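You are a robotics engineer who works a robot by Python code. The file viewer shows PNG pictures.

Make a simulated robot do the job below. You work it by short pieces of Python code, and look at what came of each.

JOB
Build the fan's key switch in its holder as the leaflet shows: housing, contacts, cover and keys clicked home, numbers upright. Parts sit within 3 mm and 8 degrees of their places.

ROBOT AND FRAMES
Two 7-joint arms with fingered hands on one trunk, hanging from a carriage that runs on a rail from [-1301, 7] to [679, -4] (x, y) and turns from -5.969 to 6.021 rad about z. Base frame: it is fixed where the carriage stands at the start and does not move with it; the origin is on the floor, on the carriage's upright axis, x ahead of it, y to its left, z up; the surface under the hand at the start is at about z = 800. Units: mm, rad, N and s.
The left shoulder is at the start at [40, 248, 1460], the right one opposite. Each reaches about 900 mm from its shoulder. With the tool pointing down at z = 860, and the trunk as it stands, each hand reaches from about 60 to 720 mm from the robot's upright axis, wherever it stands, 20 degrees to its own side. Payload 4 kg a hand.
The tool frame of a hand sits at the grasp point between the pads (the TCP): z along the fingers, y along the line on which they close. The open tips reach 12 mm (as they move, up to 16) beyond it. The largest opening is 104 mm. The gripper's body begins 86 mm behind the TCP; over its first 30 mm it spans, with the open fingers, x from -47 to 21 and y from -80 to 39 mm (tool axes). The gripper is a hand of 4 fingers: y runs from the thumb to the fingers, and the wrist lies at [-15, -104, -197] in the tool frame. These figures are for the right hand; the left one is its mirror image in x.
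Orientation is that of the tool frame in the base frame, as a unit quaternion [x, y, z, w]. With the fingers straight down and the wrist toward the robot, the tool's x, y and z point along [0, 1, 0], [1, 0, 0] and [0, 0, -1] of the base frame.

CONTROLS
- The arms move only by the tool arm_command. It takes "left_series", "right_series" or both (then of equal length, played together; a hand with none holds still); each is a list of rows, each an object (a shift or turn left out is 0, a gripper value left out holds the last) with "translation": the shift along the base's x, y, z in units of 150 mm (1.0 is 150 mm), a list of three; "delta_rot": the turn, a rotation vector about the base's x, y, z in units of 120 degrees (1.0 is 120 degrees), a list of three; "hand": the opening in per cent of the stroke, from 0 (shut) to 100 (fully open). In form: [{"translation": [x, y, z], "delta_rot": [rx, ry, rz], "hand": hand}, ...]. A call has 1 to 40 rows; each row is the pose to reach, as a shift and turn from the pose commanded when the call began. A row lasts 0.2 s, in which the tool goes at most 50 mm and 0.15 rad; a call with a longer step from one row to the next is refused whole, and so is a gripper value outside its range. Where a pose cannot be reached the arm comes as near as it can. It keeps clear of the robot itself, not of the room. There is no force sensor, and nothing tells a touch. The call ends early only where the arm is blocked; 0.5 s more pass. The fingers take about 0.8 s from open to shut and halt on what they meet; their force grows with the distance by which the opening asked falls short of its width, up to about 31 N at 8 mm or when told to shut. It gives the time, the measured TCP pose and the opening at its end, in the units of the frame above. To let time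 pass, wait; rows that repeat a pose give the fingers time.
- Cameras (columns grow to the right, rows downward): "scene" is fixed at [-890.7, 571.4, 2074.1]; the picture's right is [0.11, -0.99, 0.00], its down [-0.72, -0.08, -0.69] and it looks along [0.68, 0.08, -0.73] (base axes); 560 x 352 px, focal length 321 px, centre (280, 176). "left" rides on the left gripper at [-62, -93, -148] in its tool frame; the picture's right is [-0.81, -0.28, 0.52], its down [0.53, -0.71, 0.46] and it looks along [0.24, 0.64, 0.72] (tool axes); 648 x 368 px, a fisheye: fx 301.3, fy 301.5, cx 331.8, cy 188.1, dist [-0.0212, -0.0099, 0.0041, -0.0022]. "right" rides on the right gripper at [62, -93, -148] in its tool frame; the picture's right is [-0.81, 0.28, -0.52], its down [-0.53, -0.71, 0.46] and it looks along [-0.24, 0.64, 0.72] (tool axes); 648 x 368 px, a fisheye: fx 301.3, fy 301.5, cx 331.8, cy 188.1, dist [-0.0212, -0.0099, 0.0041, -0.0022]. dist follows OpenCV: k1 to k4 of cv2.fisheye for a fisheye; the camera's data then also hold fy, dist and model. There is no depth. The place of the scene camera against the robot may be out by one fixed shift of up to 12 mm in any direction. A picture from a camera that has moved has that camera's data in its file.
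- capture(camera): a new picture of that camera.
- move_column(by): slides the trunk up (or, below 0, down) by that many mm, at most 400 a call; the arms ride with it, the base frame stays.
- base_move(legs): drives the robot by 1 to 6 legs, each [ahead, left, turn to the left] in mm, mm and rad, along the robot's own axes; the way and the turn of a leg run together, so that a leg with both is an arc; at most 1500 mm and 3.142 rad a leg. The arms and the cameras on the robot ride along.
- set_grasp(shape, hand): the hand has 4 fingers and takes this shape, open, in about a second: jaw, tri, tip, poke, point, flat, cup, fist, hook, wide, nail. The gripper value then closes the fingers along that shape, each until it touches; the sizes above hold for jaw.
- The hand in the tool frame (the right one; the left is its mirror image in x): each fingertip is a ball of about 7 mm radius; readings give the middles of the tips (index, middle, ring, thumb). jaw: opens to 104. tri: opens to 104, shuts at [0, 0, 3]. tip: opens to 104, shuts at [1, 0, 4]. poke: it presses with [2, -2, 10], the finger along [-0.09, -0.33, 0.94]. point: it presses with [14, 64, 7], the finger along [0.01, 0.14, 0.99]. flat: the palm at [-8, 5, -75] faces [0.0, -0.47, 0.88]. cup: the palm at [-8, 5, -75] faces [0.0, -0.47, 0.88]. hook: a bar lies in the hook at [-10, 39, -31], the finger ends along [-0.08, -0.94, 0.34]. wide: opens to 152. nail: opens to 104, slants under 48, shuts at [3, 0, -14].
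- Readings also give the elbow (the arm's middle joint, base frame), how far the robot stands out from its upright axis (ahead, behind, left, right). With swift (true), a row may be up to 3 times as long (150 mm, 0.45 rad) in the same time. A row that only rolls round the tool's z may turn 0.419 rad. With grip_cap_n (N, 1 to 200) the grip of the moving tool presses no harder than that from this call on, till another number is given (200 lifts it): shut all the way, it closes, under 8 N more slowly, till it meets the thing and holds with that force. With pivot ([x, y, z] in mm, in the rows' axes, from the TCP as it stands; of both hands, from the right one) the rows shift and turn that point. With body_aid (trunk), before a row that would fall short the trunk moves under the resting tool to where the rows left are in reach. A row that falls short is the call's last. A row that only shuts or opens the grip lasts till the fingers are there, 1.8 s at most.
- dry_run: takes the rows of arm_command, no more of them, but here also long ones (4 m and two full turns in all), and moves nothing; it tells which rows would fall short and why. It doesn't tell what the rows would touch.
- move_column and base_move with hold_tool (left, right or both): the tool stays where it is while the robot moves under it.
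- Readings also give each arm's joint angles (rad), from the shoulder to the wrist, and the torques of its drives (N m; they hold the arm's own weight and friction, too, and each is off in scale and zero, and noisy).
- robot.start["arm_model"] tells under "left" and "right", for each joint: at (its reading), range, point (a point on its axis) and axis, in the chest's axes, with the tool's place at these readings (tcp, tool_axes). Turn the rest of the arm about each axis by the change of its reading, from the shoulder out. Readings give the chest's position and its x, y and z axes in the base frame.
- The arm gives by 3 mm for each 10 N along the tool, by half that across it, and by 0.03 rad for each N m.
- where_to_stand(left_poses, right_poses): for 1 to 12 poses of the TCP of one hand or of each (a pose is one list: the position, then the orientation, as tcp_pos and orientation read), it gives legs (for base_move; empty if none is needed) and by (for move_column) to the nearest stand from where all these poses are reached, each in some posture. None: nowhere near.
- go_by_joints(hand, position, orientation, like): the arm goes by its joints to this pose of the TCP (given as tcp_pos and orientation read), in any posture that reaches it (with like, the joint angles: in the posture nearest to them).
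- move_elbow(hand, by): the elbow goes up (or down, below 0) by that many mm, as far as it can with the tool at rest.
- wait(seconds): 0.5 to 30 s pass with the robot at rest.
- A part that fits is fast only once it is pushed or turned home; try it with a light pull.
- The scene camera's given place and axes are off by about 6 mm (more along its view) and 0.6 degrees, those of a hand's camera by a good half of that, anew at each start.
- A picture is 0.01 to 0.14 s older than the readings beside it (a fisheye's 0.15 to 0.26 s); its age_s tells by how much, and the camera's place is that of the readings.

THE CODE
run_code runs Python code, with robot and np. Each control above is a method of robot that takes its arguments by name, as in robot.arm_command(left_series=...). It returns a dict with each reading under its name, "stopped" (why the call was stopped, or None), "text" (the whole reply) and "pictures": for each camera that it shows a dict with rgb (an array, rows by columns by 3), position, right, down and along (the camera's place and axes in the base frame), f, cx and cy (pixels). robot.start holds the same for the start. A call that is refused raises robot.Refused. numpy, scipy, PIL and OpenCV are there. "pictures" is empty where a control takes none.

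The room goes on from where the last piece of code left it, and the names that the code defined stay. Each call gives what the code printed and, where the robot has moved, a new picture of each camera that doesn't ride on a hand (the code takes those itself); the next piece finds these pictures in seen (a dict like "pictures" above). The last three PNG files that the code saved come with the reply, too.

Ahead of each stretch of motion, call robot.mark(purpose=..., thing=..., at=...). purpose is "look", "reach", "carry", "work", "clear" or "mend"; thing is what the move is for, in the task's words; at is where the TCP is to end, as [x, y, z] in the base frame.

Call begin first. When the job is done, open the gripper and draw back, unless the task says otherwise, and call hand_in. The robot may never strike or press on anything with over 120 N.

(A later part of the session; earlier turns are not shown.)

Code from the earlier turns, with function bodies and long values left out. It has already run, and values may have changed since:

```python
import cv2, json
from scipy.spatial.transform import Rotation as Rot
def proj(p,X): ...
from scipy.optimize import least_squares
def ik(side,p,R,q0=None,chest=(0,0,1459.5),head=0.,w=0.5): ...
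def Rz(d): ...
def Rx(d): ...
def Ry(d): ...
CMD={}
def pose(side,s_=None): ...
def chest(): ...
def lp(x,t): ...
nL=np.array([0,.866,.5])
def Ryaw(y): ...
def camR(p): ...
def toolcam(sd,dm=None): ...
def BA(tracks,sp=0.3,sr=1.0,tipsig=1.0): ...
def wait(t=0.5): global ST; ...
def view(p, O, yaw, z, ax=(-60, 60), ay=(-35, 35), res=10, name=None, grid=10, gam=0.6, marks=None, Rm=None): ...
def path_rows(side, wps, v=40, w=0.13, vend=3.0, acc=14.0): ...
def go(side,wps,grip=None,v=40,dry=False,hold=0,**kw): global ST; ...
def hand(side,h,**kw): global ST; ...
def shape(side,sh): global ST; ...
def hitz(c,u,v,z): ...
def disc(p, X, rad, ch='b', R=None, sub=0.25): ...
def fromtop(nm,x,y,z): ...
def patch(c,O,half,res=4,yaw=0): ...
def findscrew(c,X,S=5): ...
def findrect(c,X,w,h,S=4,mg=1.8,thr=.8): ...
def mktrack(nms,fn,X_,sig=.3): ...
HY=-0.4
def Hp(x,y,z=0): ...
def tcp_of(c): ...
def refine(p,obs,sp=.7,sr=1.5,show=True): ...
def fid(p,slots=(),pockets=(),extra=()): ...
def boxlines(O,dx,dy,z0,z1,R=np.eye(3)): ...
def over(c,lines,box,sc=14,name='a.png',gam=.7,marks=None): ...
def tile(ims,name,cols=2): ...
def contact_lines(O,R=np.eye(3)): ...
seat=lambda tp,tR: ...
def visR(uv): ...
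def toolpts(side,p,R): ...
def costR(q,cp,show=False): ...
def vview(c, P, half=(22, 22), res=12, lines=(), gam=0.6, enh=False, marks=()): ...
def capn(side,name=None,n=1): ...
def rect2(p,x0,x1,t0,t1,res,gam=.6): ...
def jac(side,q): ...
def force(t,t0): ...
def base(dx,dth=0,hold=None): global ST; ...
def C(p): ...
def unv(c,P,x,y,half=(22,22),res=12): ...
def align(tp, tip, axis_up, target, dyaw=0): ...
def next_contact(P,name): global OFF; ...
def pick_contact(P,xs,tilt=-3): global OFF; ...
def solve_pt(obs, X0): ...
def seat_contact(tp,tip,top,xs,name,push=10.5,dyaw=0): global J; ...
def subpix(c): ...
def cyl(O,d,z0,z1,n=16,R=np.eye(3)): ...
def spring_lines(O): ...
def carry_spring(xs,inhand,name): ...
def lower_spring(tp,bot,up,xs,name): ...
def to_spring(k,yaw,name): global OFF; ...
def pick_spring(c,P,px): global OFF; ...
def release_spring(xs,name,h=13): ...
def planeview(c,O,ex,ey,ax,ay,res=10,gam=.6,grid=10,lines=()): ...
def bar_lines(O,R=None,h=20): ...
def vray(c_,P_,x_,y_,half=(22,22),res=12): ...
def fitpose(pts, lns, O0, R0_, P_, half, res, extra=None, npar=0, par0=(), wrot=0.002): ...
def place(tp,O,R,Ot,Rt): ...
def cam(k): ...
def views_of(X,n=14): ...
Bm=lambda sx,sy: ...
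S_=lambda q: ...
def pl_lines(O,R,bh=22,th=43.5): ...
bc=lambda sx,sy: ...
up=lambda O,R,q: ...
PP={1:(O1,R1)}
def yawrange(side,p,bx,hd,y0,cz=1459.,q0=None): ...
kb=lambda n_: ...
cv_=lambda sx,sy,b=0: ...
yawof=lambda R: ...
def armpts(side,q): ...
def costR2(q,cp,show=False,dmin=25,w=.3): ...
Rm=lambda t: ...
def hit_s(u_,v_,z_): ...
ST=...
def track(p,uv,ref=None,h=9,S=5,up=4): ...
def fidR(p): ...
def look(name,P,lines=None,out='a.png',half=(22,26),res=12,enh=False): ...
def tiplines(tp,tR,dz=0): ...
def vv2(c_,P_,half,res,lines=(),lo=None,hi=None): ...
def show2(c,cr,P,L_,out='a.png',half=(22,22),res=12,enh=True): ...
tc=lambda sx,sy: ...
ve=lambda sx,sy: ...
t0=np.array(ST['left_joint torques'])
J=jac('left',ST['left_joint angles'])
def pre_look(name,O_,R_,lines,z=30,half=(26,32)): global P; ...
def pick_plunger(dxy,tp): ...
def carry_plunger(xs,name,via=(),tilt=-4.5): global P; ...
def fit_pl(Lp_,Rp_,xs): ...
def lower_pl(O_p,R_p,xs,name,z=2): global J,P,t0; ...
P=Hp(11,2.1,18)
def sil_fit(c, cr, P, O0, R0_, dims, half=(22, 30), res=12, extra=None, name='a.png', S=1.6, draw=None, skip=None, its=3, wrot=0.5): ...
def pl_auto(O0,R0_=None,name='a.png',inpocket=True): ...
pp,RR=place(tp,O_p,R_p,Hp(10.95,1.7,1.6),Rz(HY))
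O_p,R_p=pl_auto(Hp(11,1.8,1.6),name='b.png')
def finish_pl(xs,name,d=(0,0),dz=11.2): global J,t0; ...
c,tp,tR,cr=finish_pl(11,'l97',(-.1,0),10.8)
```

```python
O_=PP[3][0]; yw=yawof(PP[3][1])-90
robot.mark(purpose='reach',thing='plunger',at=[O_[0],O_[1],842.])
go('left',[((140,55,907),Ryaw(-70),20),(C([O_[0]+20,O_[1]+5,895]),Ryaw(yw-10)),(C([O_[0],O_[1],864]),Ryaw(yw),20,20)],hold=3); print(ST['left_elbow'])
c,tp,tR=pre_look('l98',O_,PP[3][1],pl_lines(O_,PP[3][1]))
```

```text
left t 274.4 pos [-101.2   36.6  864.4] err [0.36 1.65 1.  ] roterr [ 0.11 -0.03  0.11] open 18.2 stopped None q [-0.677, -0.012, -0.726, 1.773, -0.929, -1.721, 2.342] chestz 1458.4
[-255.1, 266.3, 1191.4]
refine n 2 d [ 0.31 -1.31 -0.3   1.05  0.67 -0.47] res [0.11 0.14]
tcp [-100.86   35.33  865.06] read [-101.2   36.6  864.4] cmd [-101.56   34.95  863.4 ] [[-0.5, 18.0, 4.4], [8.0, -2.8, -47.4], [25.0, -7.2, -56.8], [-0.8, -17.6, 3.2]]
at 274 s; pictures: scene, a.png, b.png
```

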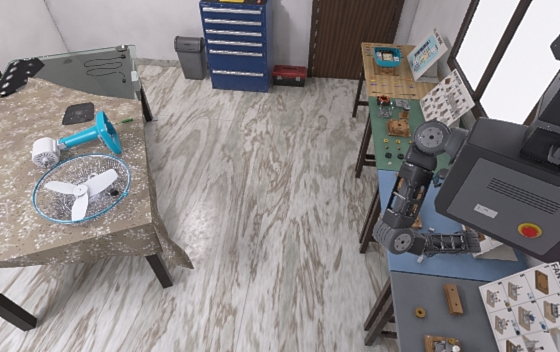

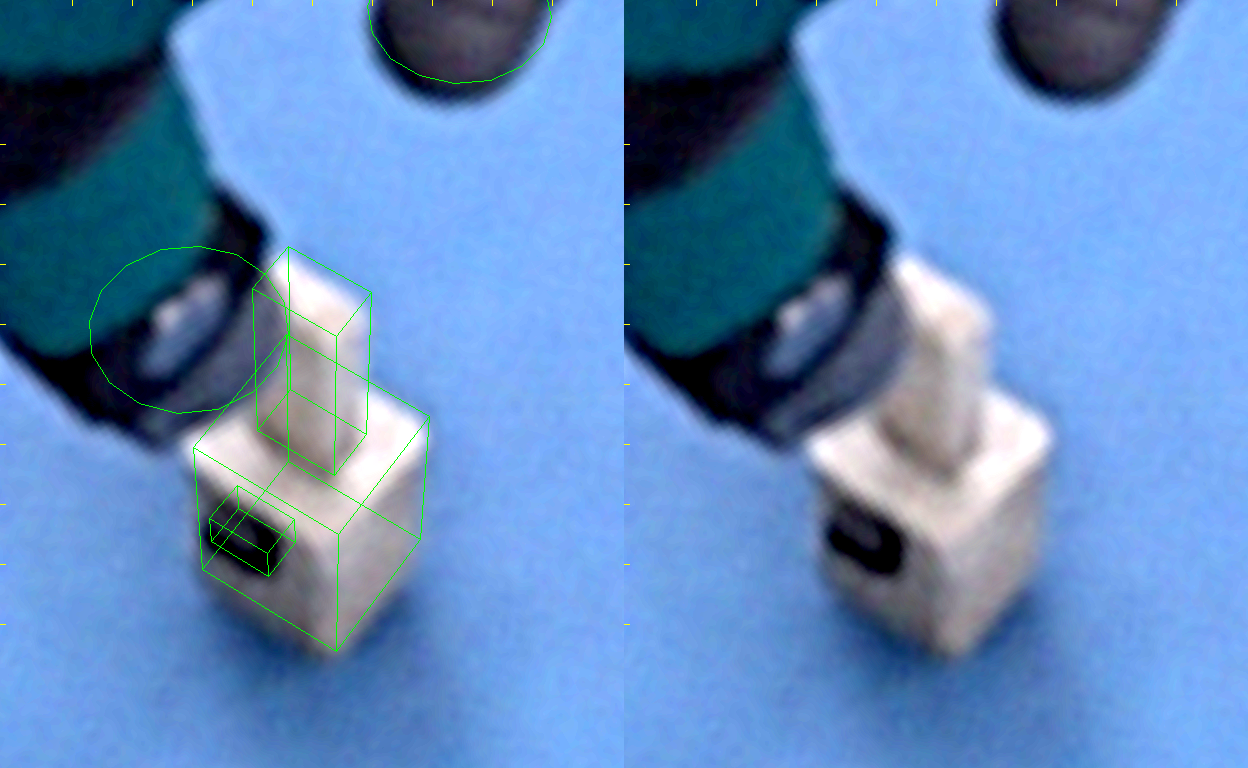

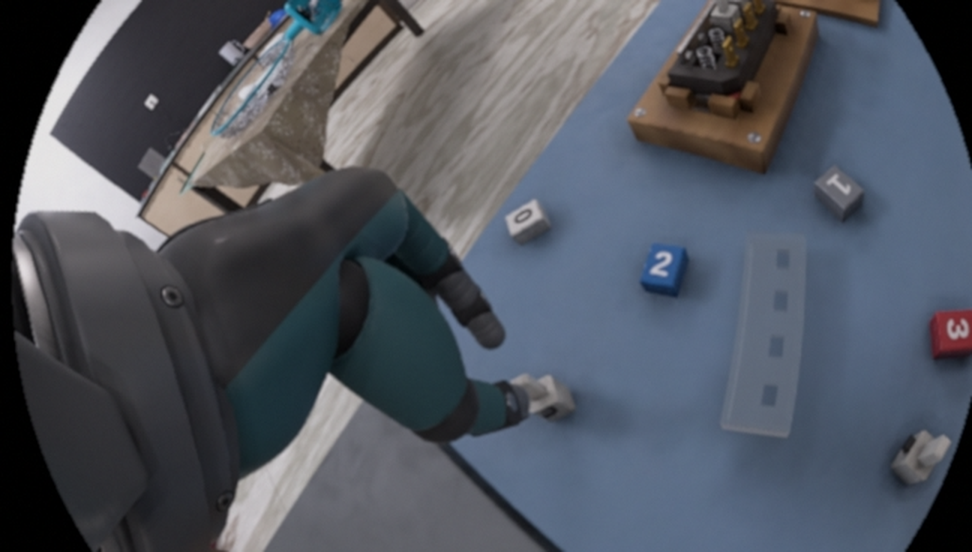

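```python
pick_plunger((-1.1,-.5),tp)
c,tp,tR,cr=carry_plunger(-11,'l99',via=[((0,42,920),Ryaw(-5))])
```

```text
left t 276.9 pos [-102.2   36.   841.2] err [0.46 1.55 1.16] roterr [ 0.14  0.08 -0.  ] open 0.0 stopped None q [-0.651, -0.026, -0.707, 1.688, -0.916, -1.674, 2.375] chestz 1458.4
[[-1.1, 6.7, 5.0], [8.0, -3.2, -51.8], [24.6, -6.5, -60.2], [-0.6, -8.7, 3.0]]
left t 283.2 pos [137.6  48.7 896.5] err [-0.11  3.02  1.  ] roterr [ 0.14 -0.36  0.09] open 0.0 stopped None q [0.6, 1.196, -1.655, 1.904, 0.667, -0.117, 0.073] chestz 1459.6
[[-1.0, 6.0, 5.3], [7.8, -2.8, -59.0], [24.4, -3.9, -65.9], [-0.6, -8.7, 3.0]]
refine n 3 d [ 0.21  0.16 -0.15  0.02  0.56  0.74] res [0.06 0.06 0.18]
tcp [138.31  48.4  896.65] [-0.03 -0.28  0.17] cmd [137.71  45.68 895.5 ]
R n 6 [-0.24  0.1  -0.09 -0.22 -0.52  0.66] res 0.10806812118411813
at 283 s; pictures: scene, a.png
```

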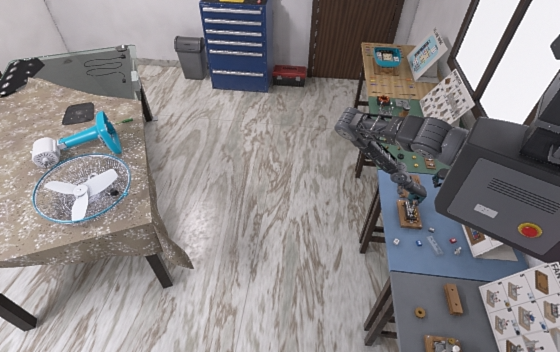

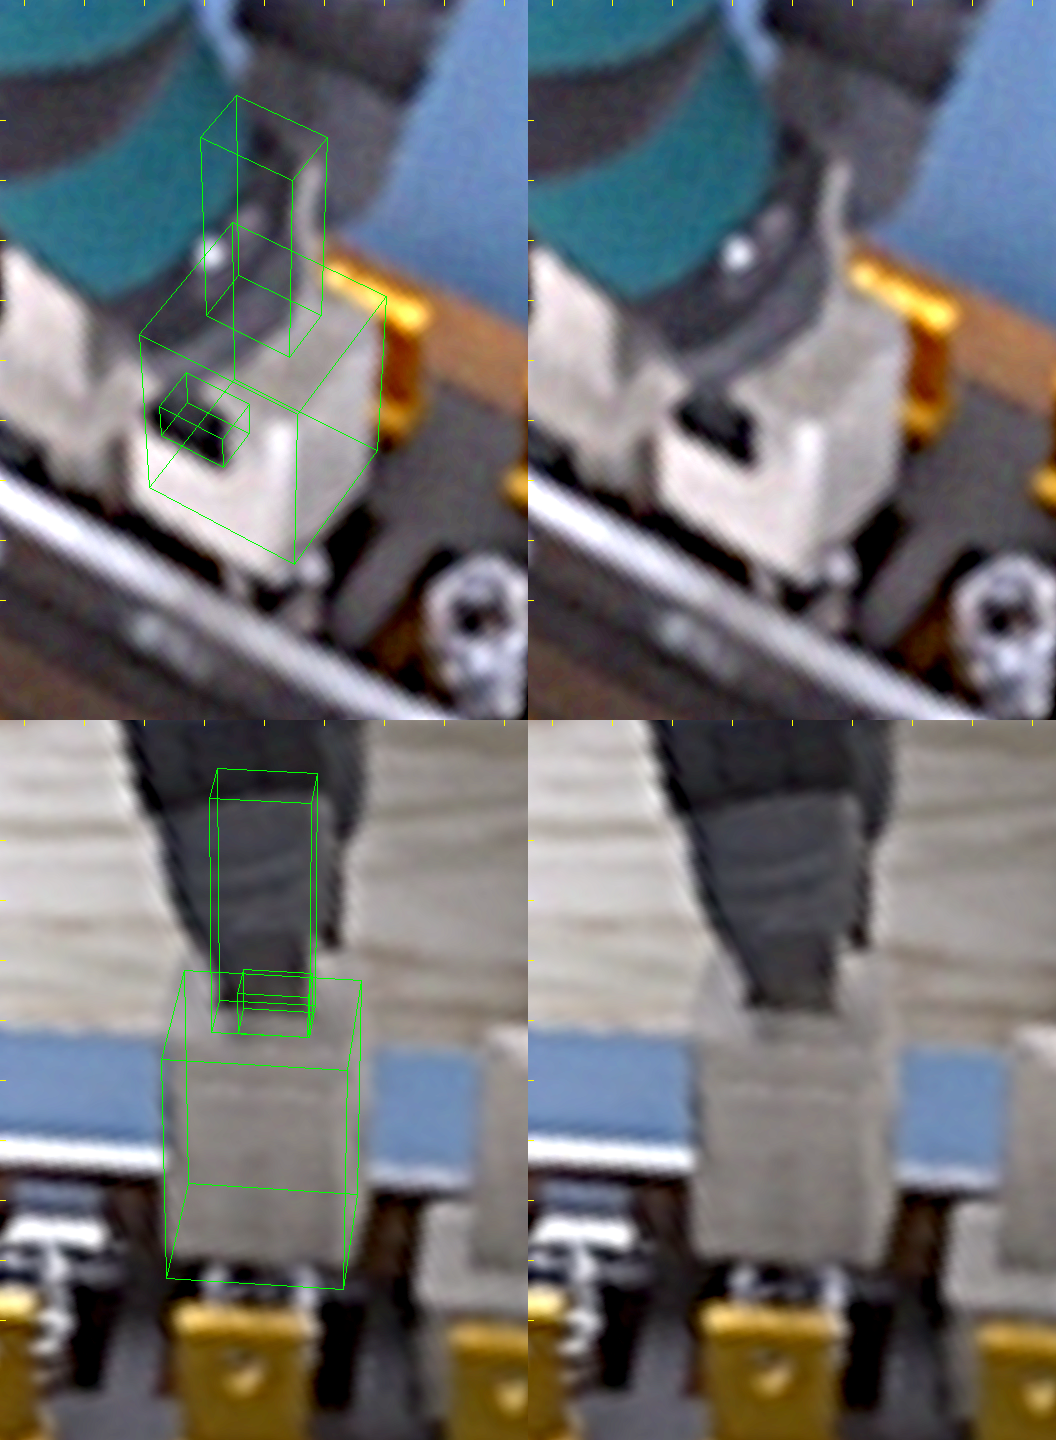

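```python
def lower_pl(O_p,R_p,xs,name,z=1.8):
    global t0,J,P
    pp,RR=place(tp,O_p,R_p,Hp(xs-.1,1.7,9.5),Rz(HY)); print(pp-CMD['left'][0])
    go('left',[(pp,RR,0,2.5),(pp+[0,0,z-9.5],None,0,2.5)],hold=3); print(ST['left_fingertips'])
    P=Hp(xs,2.1,18)
    return look(name,P,pl_lines(Hp(xs,1.8,z),Rz(HY))+boxlines(Hp(xs,1.8),16.2,15.2,0,0,Rz(HY)),half=(22,30))
O_p,R_p=fit_pl([(282,425),(378,310),(280,582),(135,505),(368,472),(188,425)],[(168,536),(346,547),(166,400),(350,400)],-11)
c,tp,tR,cr=lower_pl(O_p,R_p,-11,'l100')
```

```text
O [138.12  49.2  854.84] rot [ 1.94  0.61 -0.81] par [] res [-0.1 -0.1  0.1  0.2  0.1  0.   0.  -0.   0.   0.1 -0.   0.1  0.3  0.   0.1 -0.1  0.4 -0.3 -0.   0.1  0.1 -0.2 -0.1 -0.1 -0.  -0.2  0.3]
pinch in part [-1.02  1.48 37.53] vs pocket [-0.19  2.72 12.64]
[-0.35 -1.6  -3.14]
left t 285.5 pos [137.   45.8 885.2] err [-0.36  1.72  0.54] roterr [-0.09 -0.45 -0.17] open 0.0 stopped None q [0.518, 1.171, -1.59, 1.861, 0.62, -0.063, 0.079] chestz 1459.6
[[-1.0, 6.0, 5.3], [7.8, -2.8, -59.0], [24.4, -3.9, -65.9], [-0.6, -8.7, 3.0]]
refine n 3 d [ 0.96 -0.35 -0.67  0.06  0.84 -0.68] res [0.12 0.03 0.1 ]
tcp [137.57  45.61 885.45] [-0.23 -0.45 -0.33] cmd [137.36  44.08 884.66]
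R n 6 [-0.28  0.15 -0.12 -0.24 -0.46  0.58] res 0.13112615722516807
at 286 s; pictures: scene, a.png
```

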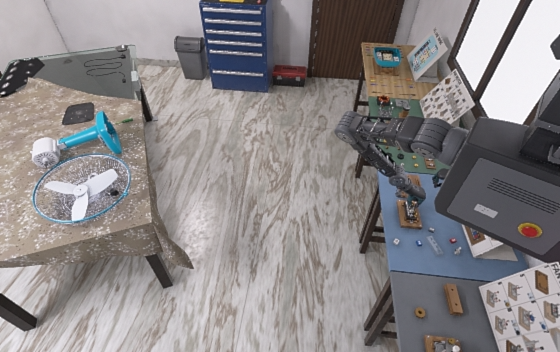

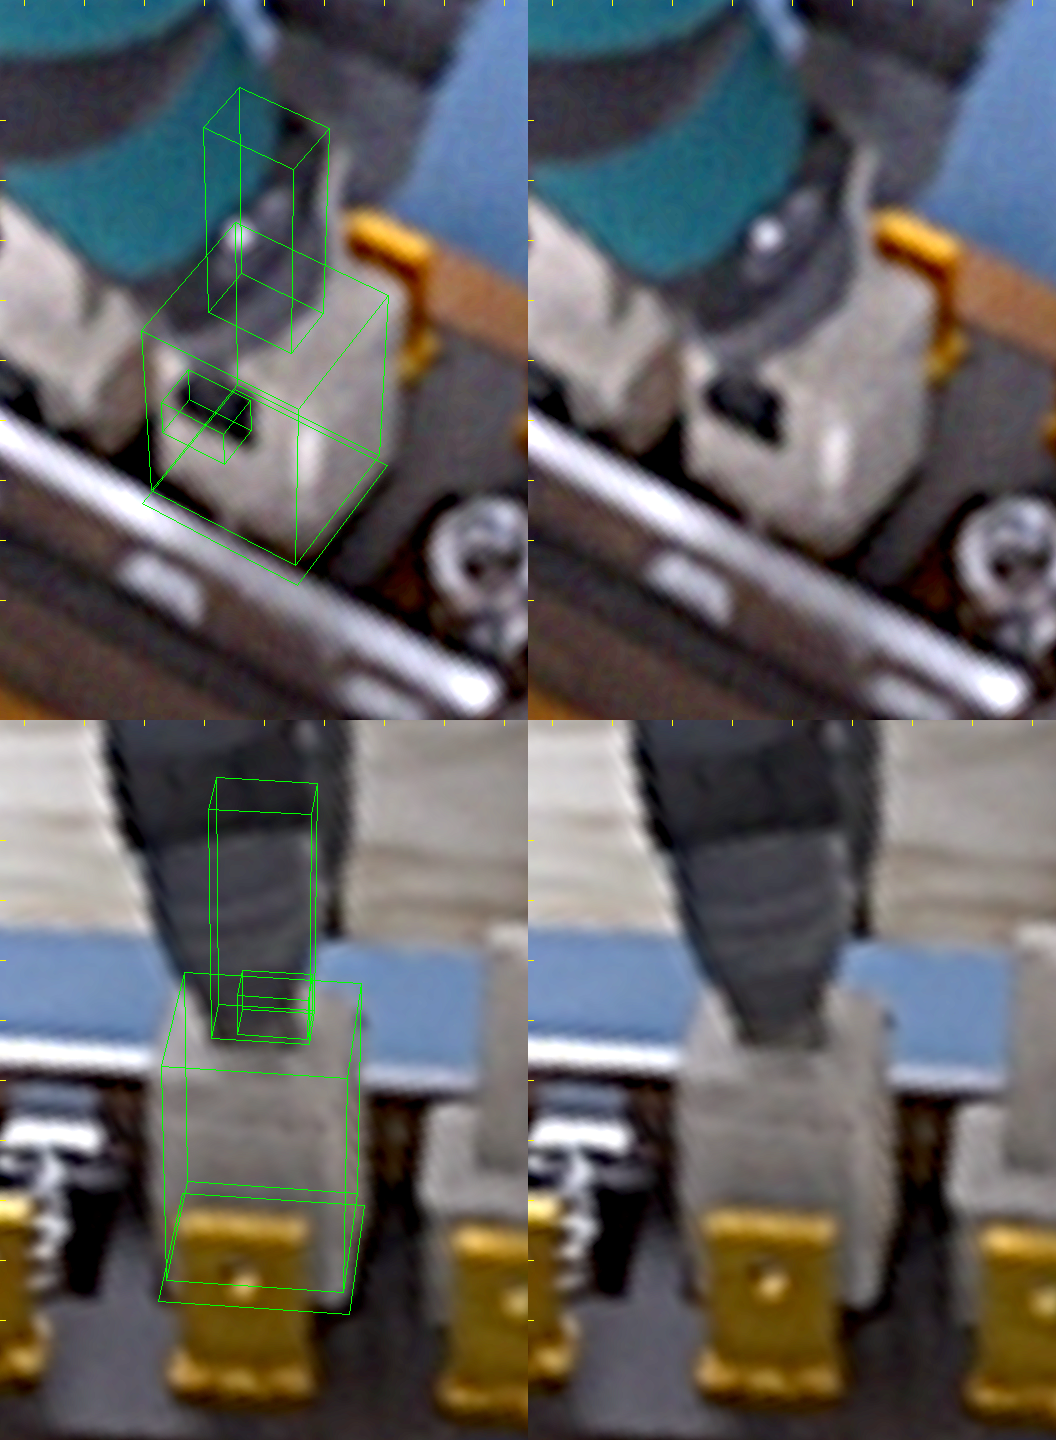

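```python
pin=tp+tR@np.mean(np.array(ST['left_fingertips'])[[0,3]],0)
O_p,R_p,_=fitpose([(c,310,400,tc(-1,1)),(c,405,290,tc(-1,-1)),(c,306,556,bc(-1,1)),(c,163,477,bc(1,1)),(c,393,452,bc(-1,-1)),(c,215,405,(0,9.5,18.5)),(cr,171,573,bc(-1,-1)),(cr,345,583,bc(1,-1))],
 [(cr,157,400,*ve(-1,-1)),(cr,360,400,*ve(1,1)),(cr,352,290,*ve(1,1))],Hp(-11,2,2),np.eye(3),P,(22,30),12,extra=lambda O,R,q:[(R.T@(pin-O))[1]*.6-.9])
print(O_p-Hp(-11,1.8),R_p.T@(pin-O_p))
pp,RR=place(tp,O_p,R_p,Hp(-11.05,1.75,1.6),Rz(HY)); print(pp-CMD['left'][0])
go('left',[(pp,RR,0,1.5)],hold=3); print(ST['left_fingertips'])
c,tp,tR,cr=look('l101',P,pl_lines(Hp(-11,1.8,1.6),Rz(HY))+boxlines(Hp(-11,1.8),16.2,15.2,0,0,Rz(HY)),half=(22,30))
```

```text
O [138.37  44.8  843.85] rot [ 0.16 -1.31 -0.85] par [] res [-0.2 -0.  -0.1  0.2  0.   0.1  0.2  0.1  0.   0.2  0.2 -0.   0.7 -0.   0.2 -0.1  0.1 -0.1 -0.6 -0.1 -0.1 -0.3 -0.1 -0.1 -0.2 -0.3  0.3  0.1]
[ 0.06 -1.48  1.65] [-0.71  1.75 37.33]
[ 0.84  1.54 -0.04]
left t 287.4 pos [137.5  47.1 885.8] err [-0.7   1.48  1.18] roterr [-0.29 -0.24 -0.13] open 0.0 stopped None q [0.602, 1.173, -1.682, 1.848, 0.663, -0.031, 0.086] chestz 1459.6
[[-1.0, 6.0, 5.3], [7.8, -2.8, -59.0], [24.4, -3.9, -65.9], [-1.2, -9.0, 2.7]]
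refine n 3 d [ 0.5   0.12 -1.06 -0.24  0.65 -0.28] res [0.13 0.06 0.17]
tcp [138.47  47.8  885.43] [-0.22 -0.3  -0.22] cmd [138.2   45.62 884.62]
R n 6 [-0.41  0.09 -0.14 -0.39 -0.42  0.59] res 0.10744725684355673
at 287 s; pictures: scene, a.png
```

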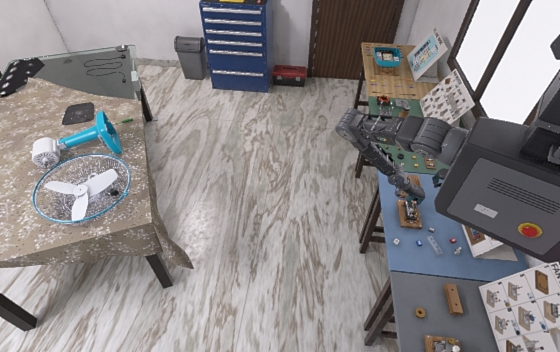

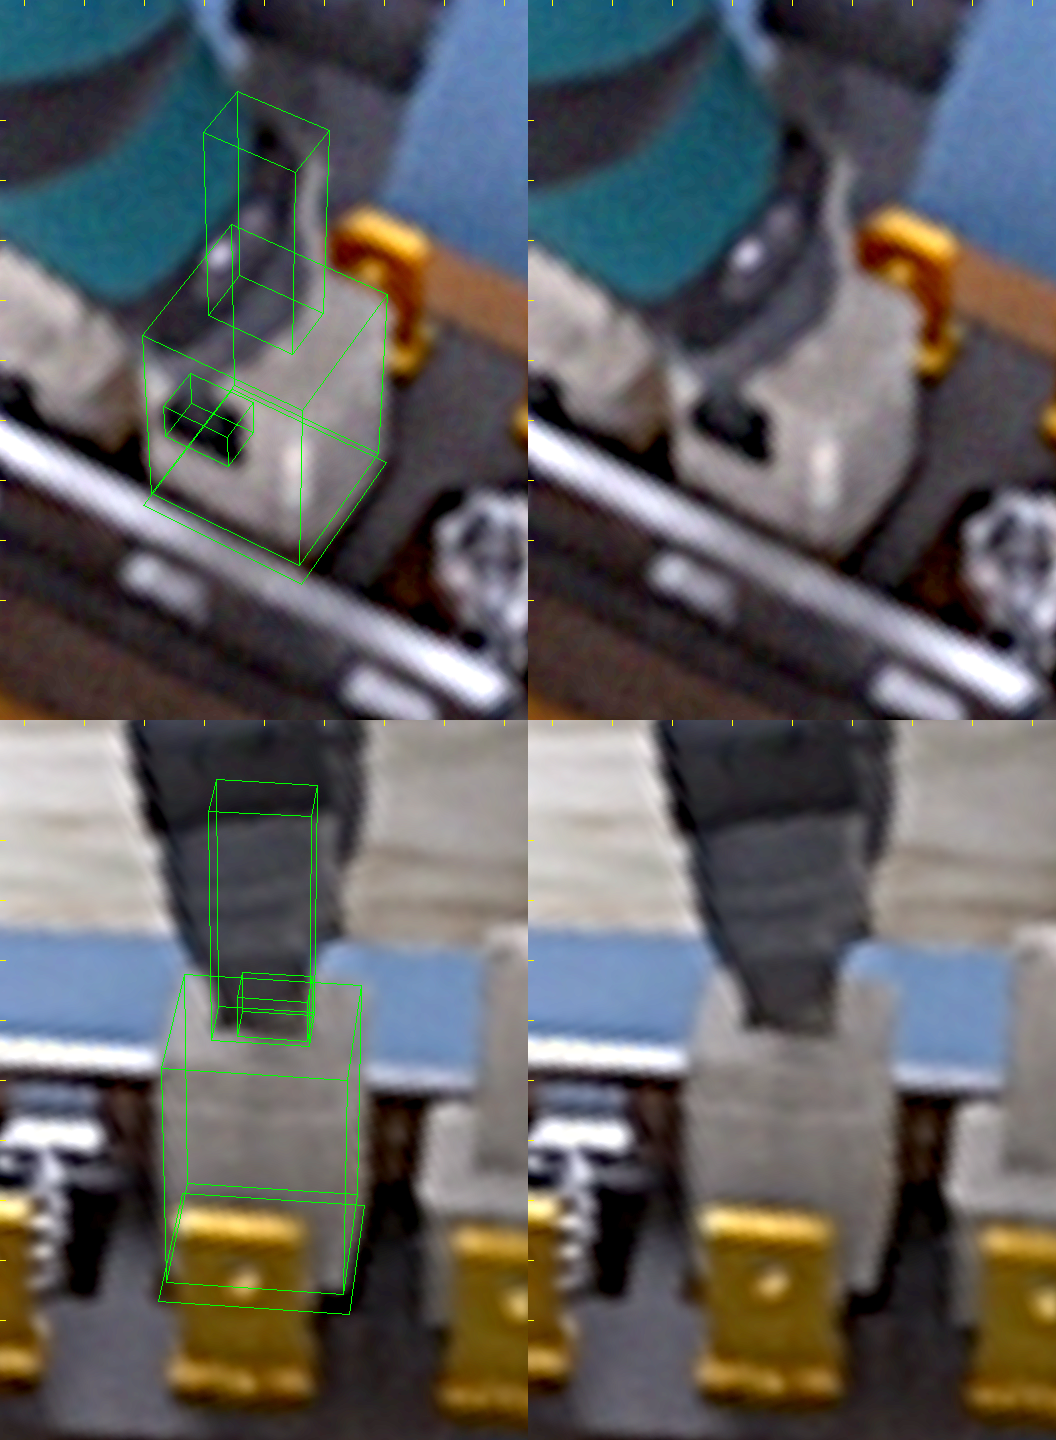

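```python
c,tp,tR,cr=finish_pl(-11,'l102',(0,-.15),11)
```

```text
left t 288.4 pos [139.4  45.6 882.5] err [1.2  0.13 2.88] roterr [-0.29 -0.24 -0.13] open 0.0 stopped None q [0.597, 1.162, -1.682, 1.836, 0.663, -0.026, 0.086] chestz 1459.7
[ 0.15 -0.26 -3.59]
resists
refine n 3 d [-0.19 -1.1  -0.35  0.92 -0.09  0.27] res [0.1  0.04 0.08]
tcp [138.97  46.79 882.85] [-0.29 -0.2  -0.21] cmd [138.2   45.47 879.62]
R n 6 [-0.29  0.08 -0.19 -0.29 -0.46  0.72] res 0.12570113429964636
at 288 s; pictures: scene, a.png
```

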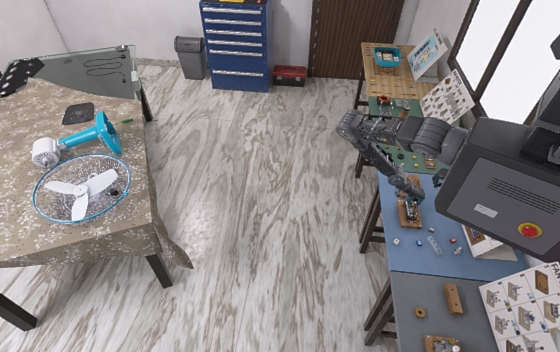

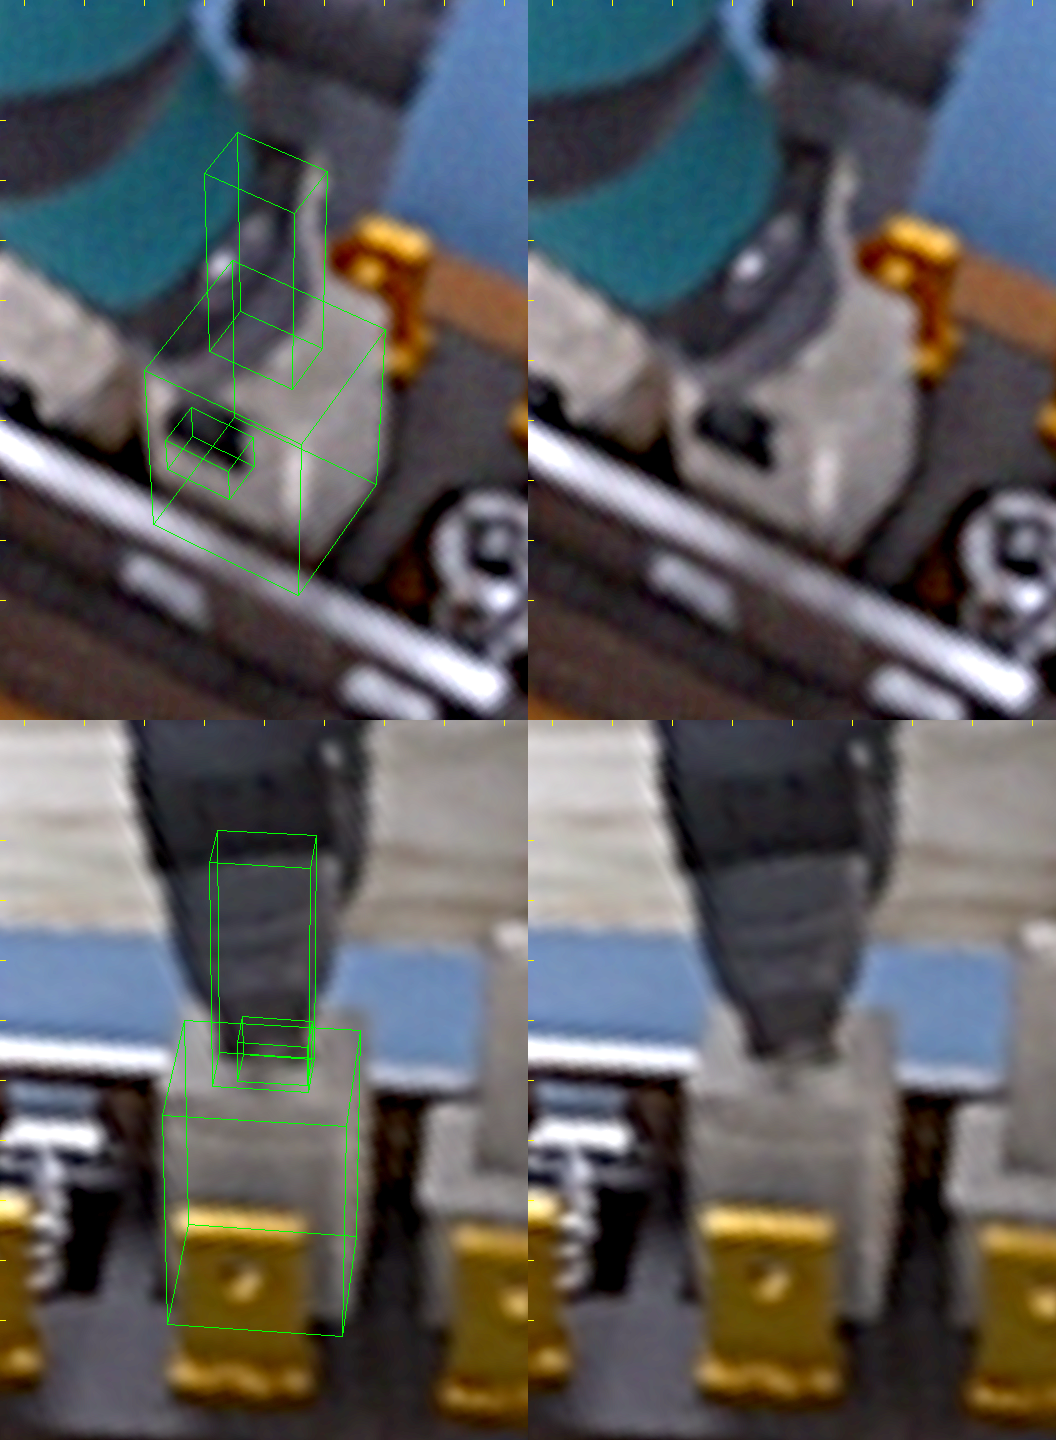

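```python
pp=CMD['left'][0]
go('left',[(pp+[-.1,.3,3.2],None,0,2),(pp+[-.15,.8,3.0],None,0,.6),(pp+[-.15,.7,0],None,0,1.2)],hold=1); F=force(ST['left_joint torques'],t0); print(F)
c,tp,tR,cr=look('l103',P,pl_lines(Hp(-11,1.8,-3),Rz(HY)),half=(22,30))
```

```text
left t 289.8 pos [139.3  47.7 881.8] err [1.25 1.53 2.18] roterr [-0.29 -0.24 -0.13] open 0.0 stopped None q [0.593, 1.162, -1.681, 1.833, 0.661, -0.024, 0.086] chestz 1459.6
[0.09 0.42 1.24]
refine n 3 d [-0.22 -0.9  -0.85  0.41 -0.16  0.38] res [0.18 0.06 0.13]
tcp [138.14  48.09 881.26] [-0.32 -0.24 -0.23] cmd [138.05  46.17 879.62]
R n 6 [-0.41  0.11 -0.3  -0.36 -0.46  0.31] res 0.12394542887108173
at 290 s; pictures: scene, a.png
```

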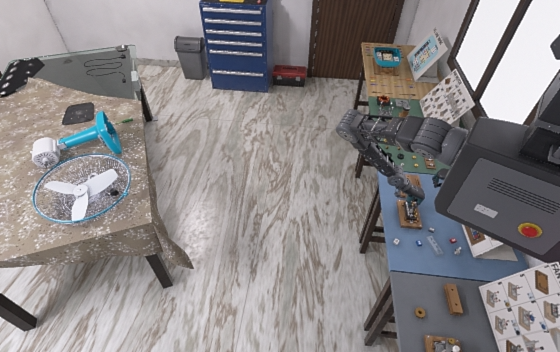

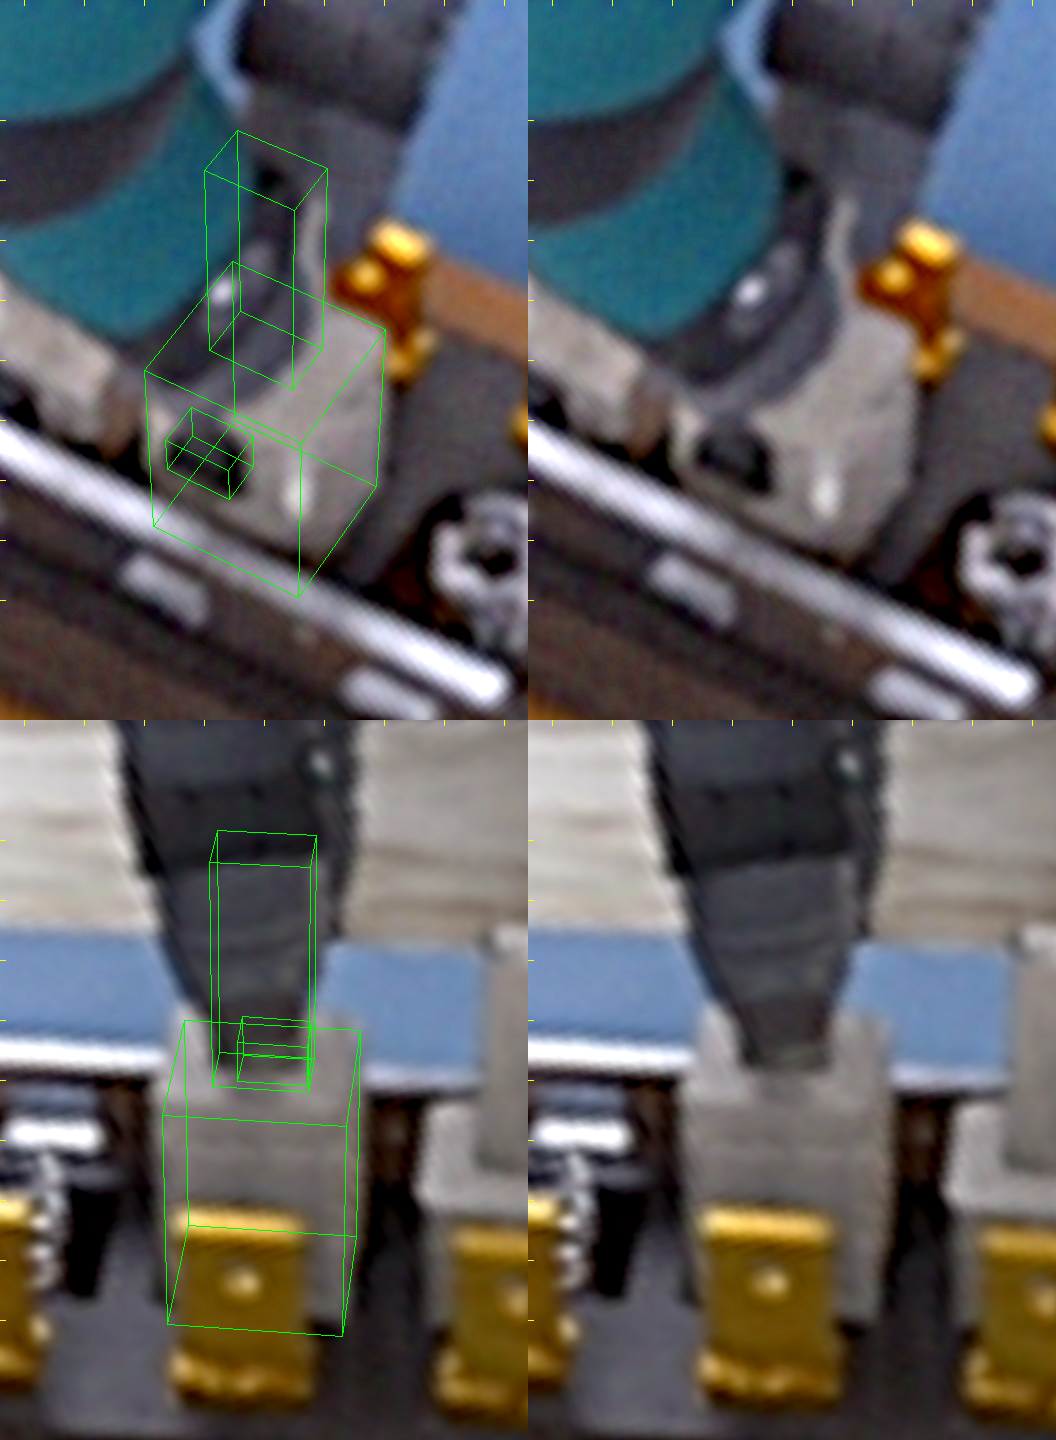

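```python
pp=CMD['left'][0]; t0=np.array(ST['left_joint torques'])
go('left',[(pp+[0,-.2,-6.6],None,0,2.5)],hold=0); F=force(ST['left_joint torques'],t0); print(F)
if abs(F[2])<4:
    hand('left',12,grip_cap_n=3)
    robot.mark(purpose='clear',thing='plunger',at=(pp+[0,0,17]).tolist())
    go('left',[(pp+[0,0,17],None,12,10)],hold=1)
c,tp,tR,cr=look('l104',Hp(-11,2.1,14),pl_lines(Hp(-11,1.8,-10),Rz(HY)),half=(22,30))
O_=np.array([-39.3,-135.6,800.]); yw=-101.5
go('left',[((125,35,906),Ryaw(-91),20),(C([O_[0]+15,O_[1]+15,895]),Ryaw(yw+2)),(C([O_[0],O_[1],864]),Ryaw(yw),20,20)],dry=True)
A=armpts('right',np.array(ST['right_joint angles'])); q_=np.array(ST['left_joint angles'])
for t in np.linspace(0,1,6):
    q_,e_,Pj=ik('left',np.r_[np.array([130,40])*(1-t)+O_[:2]*t,900 if t<1 else 842],Ryaw(-90-11*t),q_,**chest()); B_=armpts('left',q_)
    print(t,(np.linalg.norm(A[:,None,:3]-B_[None,:,:3],axis=2)-A[:,None,3]-B_[None,:,3]).min().round(),((B_[:,:3]-lp(0,0))@nL-B_[:,3]).min().round())
```

```text
left t 290.7 pos [138.6  47.8 873.4] err [0.55 1.83 0.38] roterr [-0.29 -0.24 -0.13] open 0.0 stopped None q [0.581, 1.145, -1.677, 1.808, 0.658, -0.016, 0.084] chestz 1459.6
[-0.14 -0.21 -1.15]
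left t 292.0 pos [138.7  47.9 873.5] err [0.65 1.93 0.48] roterr [-0.29 -0.24 -0.13] open 12.2 stopped None q [0.581, 1.147, -1.676, 1.808, 0.658, -0.016, 0.084] chestz 1459.6
[[-0.1, 13.1, 3.7], [8.6, -3.7, -47.6], [25.0, -7.3, -55.2], [0.3, -14.9, 2.1]]
left t 293.1 pos [139.6  47.8 897.5] err [1.55 1.63 0.88] roterr [-0.29 -0.24 -0.13] open 12.1 stopped None q [0.625, 1.197, -1.693, 1.887, 0.668, -0.047, 0.089] chestz 1459.6
refine n 3 d [2.52 0.49 0.4  0.05 1.88 0.13] res [0.16 0.1  0.06]
tcp [138.54  47.53 895.29] [-0.17 -0.19 -0.21] cmd [138.05  46.17 896.62]
R n 6 [-0.38  0.13 -0.3  -0.39 -0.37  0.56] res 0.10166482033460511
10 every row is in reach
left fingertips at the last pose, as now bent (base frame): [[-42.0, -148.0, 860.0], [-30.0, -133.0, 911.0], [-13.0, -133.0, 920.0], [-36.0, -120.0, 861.0]]
0.0 89.0 210.0
0.2 94.0 179.0
0.4 81.0 148.0
0.6000000000000001 77.0 117.0
0.8 85.0 87.0
1.0 114.0 27.0
at 293 s; pictures: scene, a.png
```

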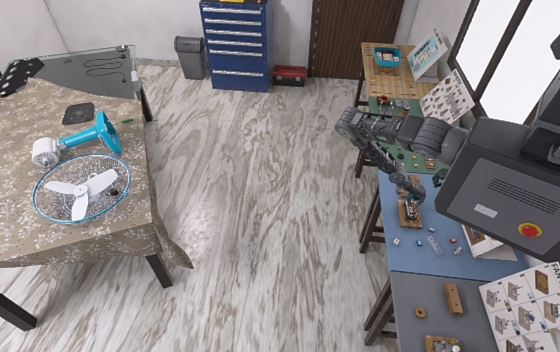

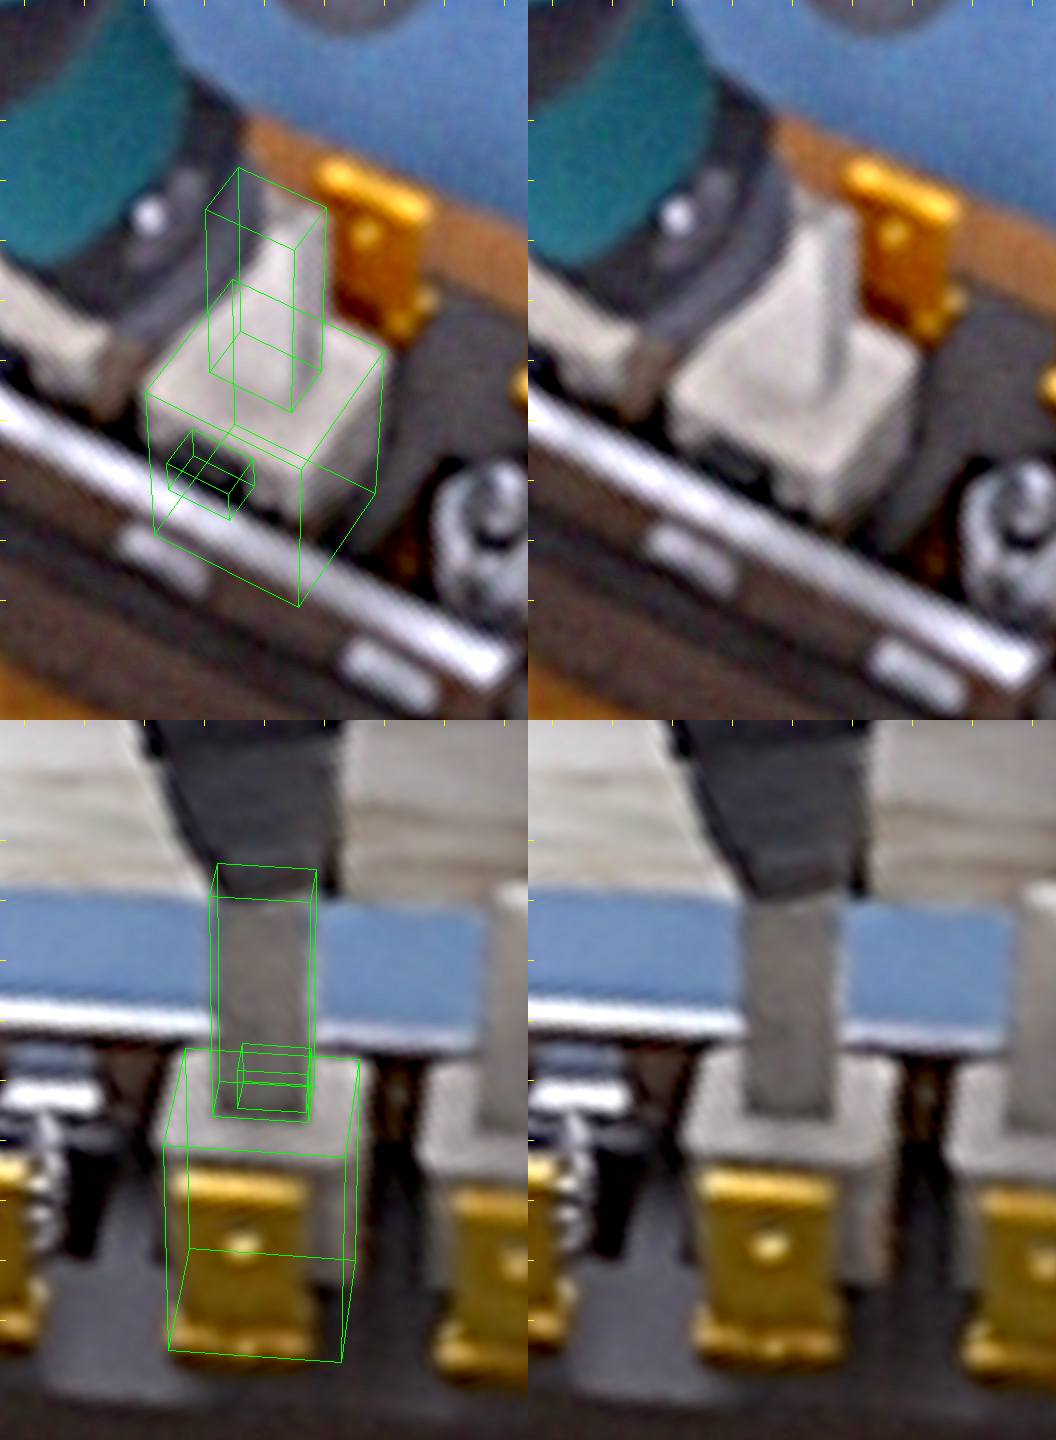

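```python
robot.mark(purpose='reach',thing='plunger',at=[O_[0],O_[1],842.])
go('left',[((125,35,906),Ryaw(-91),20),(C([O_[0]+15,O_[1]+15,895]),Ryaw(yw+2)),(C([O_[0],O_[1],864]),Ryaw(yw),20,20)],hold=3); print(ST['left_elbow'])
c,tp,tR=pre_look('l105',O_,Rz(yw+90),pl_lines(O_,Rz(yw+90)))
```

```text
left t 295.7 pos [ -38.6 -136.   865.8] err [0.7 0.4 2.4] roterr [ 0.1  -0.13  0.02] open 19.6 stopped None q [0.415, 0.581, -1.553, 1.805, 0.293, -0.63, 0.239] chestz 1459.2
[94.4, 276.1, 1196.6]
tcp [ -38.63 -135.38  866.11] read [ -38.6 -136.   865.8] cmd [ -39.3 -136.4  863.4] [[0.3, 17.6, 3.7], [8.3, -3.9, -47.0], [25.0, -7.3, -55.2], [0.3, -18.5, 3.6]]
at 296 s; pictures: scene, a.png, b.png
```

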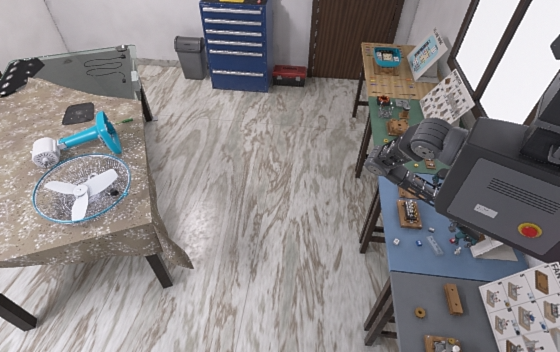

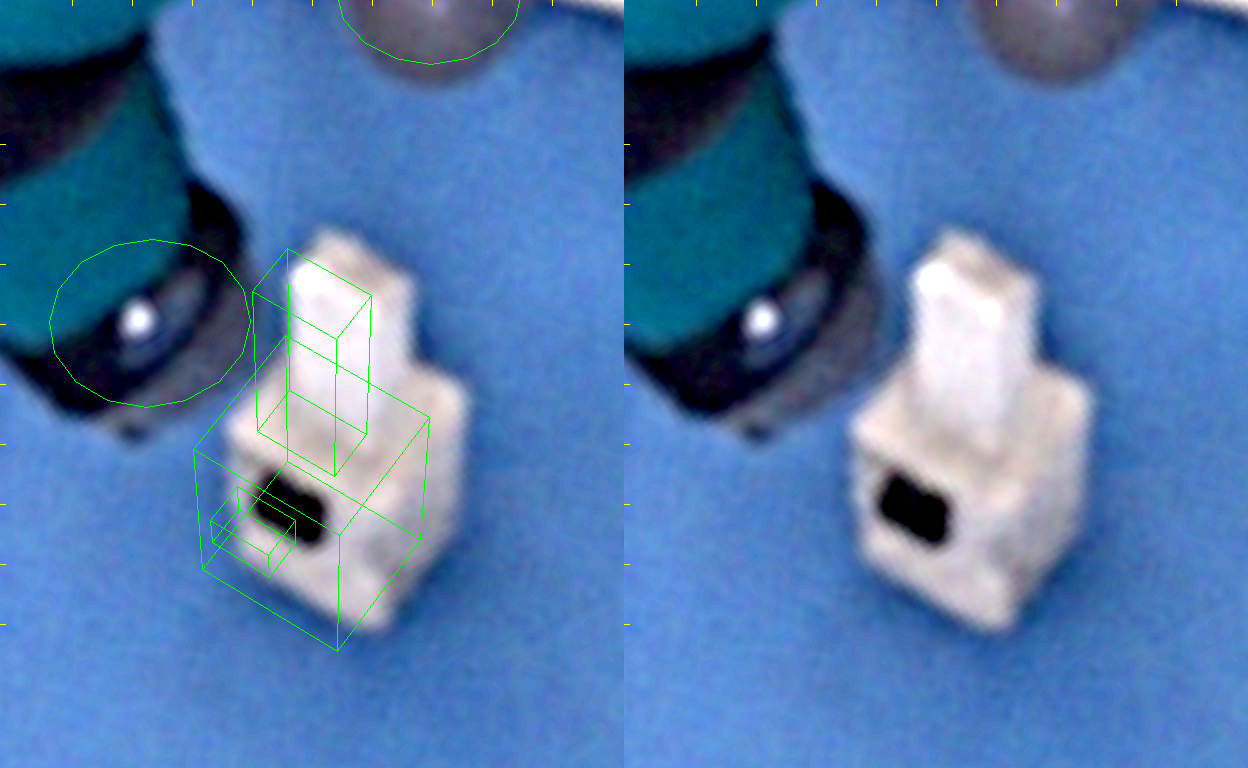

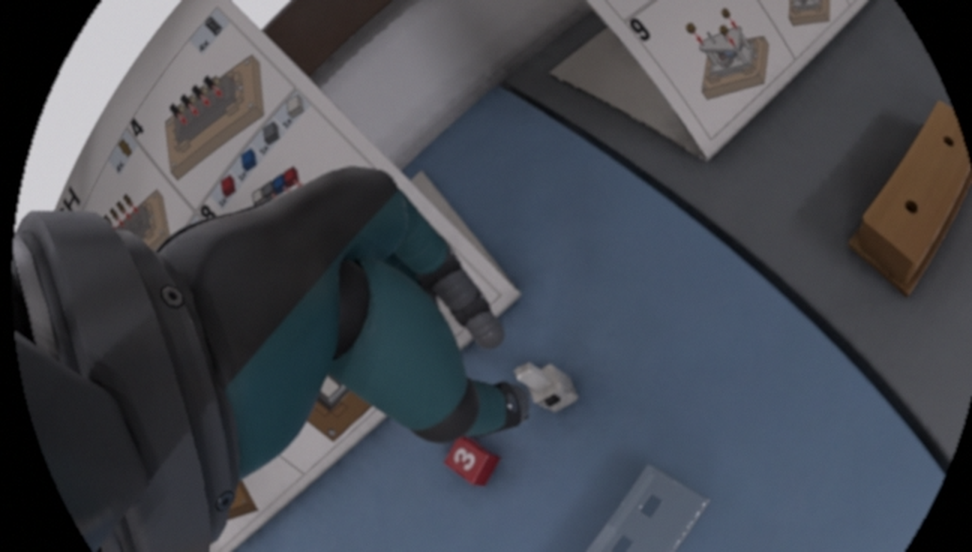

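```python
O2,R2,_=fitpose([(c,230,425,tc(1,1)),(c,465,390,tc(-1,-1)),(c,378,630,bc(-1,1)),(c,240,548,bc(1,1)),(c,352,275,(0,0,43.5)),(c,290,510,(0,9.5,18.5))],[],O_,Rz(yw+90),P,(26,32),12,extra=lambda O,R,q:np.r_[R[2,:2]*300,(O[2]-801.)*3])
d_=O2[:2]-tp[:2]; print(d_,yawof(R2))
pg=CMD['left'][0]+[d_[0],d_[1],-22.8]
go('left',[(pg+[0,0,15],Ryaw(yawof(R2)-90),16,6),(pg,None,16,8)],hold=1,grip=0,grip_cap_n=4); print(ST['left_fingertips'])
def carry_plunger(xs,name,via=(),tilt=-5):
    T_=Hp(xs,2.1); robot.mark(purpose='carry',thing='plunger',at=[T_[0],T_[1],875])
    pp,R_=CMD['left']; Rt=Rx(tilt)@Ryaw(-89.2)
    go('left',[(pp+[0,0,15],None,0,10),(np.r_[pp[:2]+[3,6],890],None)]+list(via)+[(np.array([T_[0]-8,T_[1]-2,920]),Rt),(np.array([T_[0]-.3,T_[1]-1.6,910]),None),(np.array([T_[0]-.3,T_[1]-1.6,894]),None,0,8)],hold=4,grip_cap_n=8); print(ST['left_fingertips'])
    global P; P=Hp(xs,2.1,28)
    return look(name,P,lambda tp,tR:pl_lines(Hp(xs,1.8,11),Rz(HY)),half=(22,30))
c,tp,tR,cr=carry_plunger(-33,'l106',via=[((50,-20,922),Ryaw(-94))])
```

```text
O [ -41.62 -138.47  801.  ] rot [ -0.01   0.   -10.35] par [] res [-0.2  0.1 -0.1 -0.2  0.1 -0.1  0.3 -0.   0.1  0.1  0.2 -0.1  0.1 -0.4  0.3 -0.   0.1 -0.  -0.  -0.  -0. ]
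[-2.99 -3.09] -10.351109548694714
left t 298.3 pos [ -41.1 -139.5  843.1] err [ 1.19 -0.01  2.5 ] roterr [ 0.09 -0.24 -0.2 ] open 0.1 stopped None q [0.384, 0.539, -1.546, 1.717, 0.264, -0.585, 0.246] chestz 1459.2
[[-1.3, 7.2, 5.3], [7.9, -4.4, -51.4], [25.2, -6.8, -59.7], [-0.3, -8.0, 2.7]]
left t 301.8 pos [116.8  45.5 895.7] err [0.78 0.37 1.7 ] roterr [ 0.07 -0.15 -0.11] open 0.1 stopped None q [0.456, 1.19, -1.532, 1.934, 0.489, -0.141, 0.197] chestz 1459.7
[[-1.3, 7.2, 5.3], [7.8, -2.1, -59.2], [26.4, -4.2, -65.5], [-0.3, -8.0, 2.7]]
refine n 3 d [ 0.71  0.35 -0.38 -0.18  1.13  0.56] res [0.04 0.09 0.17]
tcp [117.38  45.78 894.4 ] [-0.05 -0.23 -0.08] cmd [116.02  45.13 894.  ]
R n 6 [-0.35  0.13 -0.17 -0.23 -0.38  0.55] res 0.12425150820311615
at 302 s; pictures: scene, a.png
```

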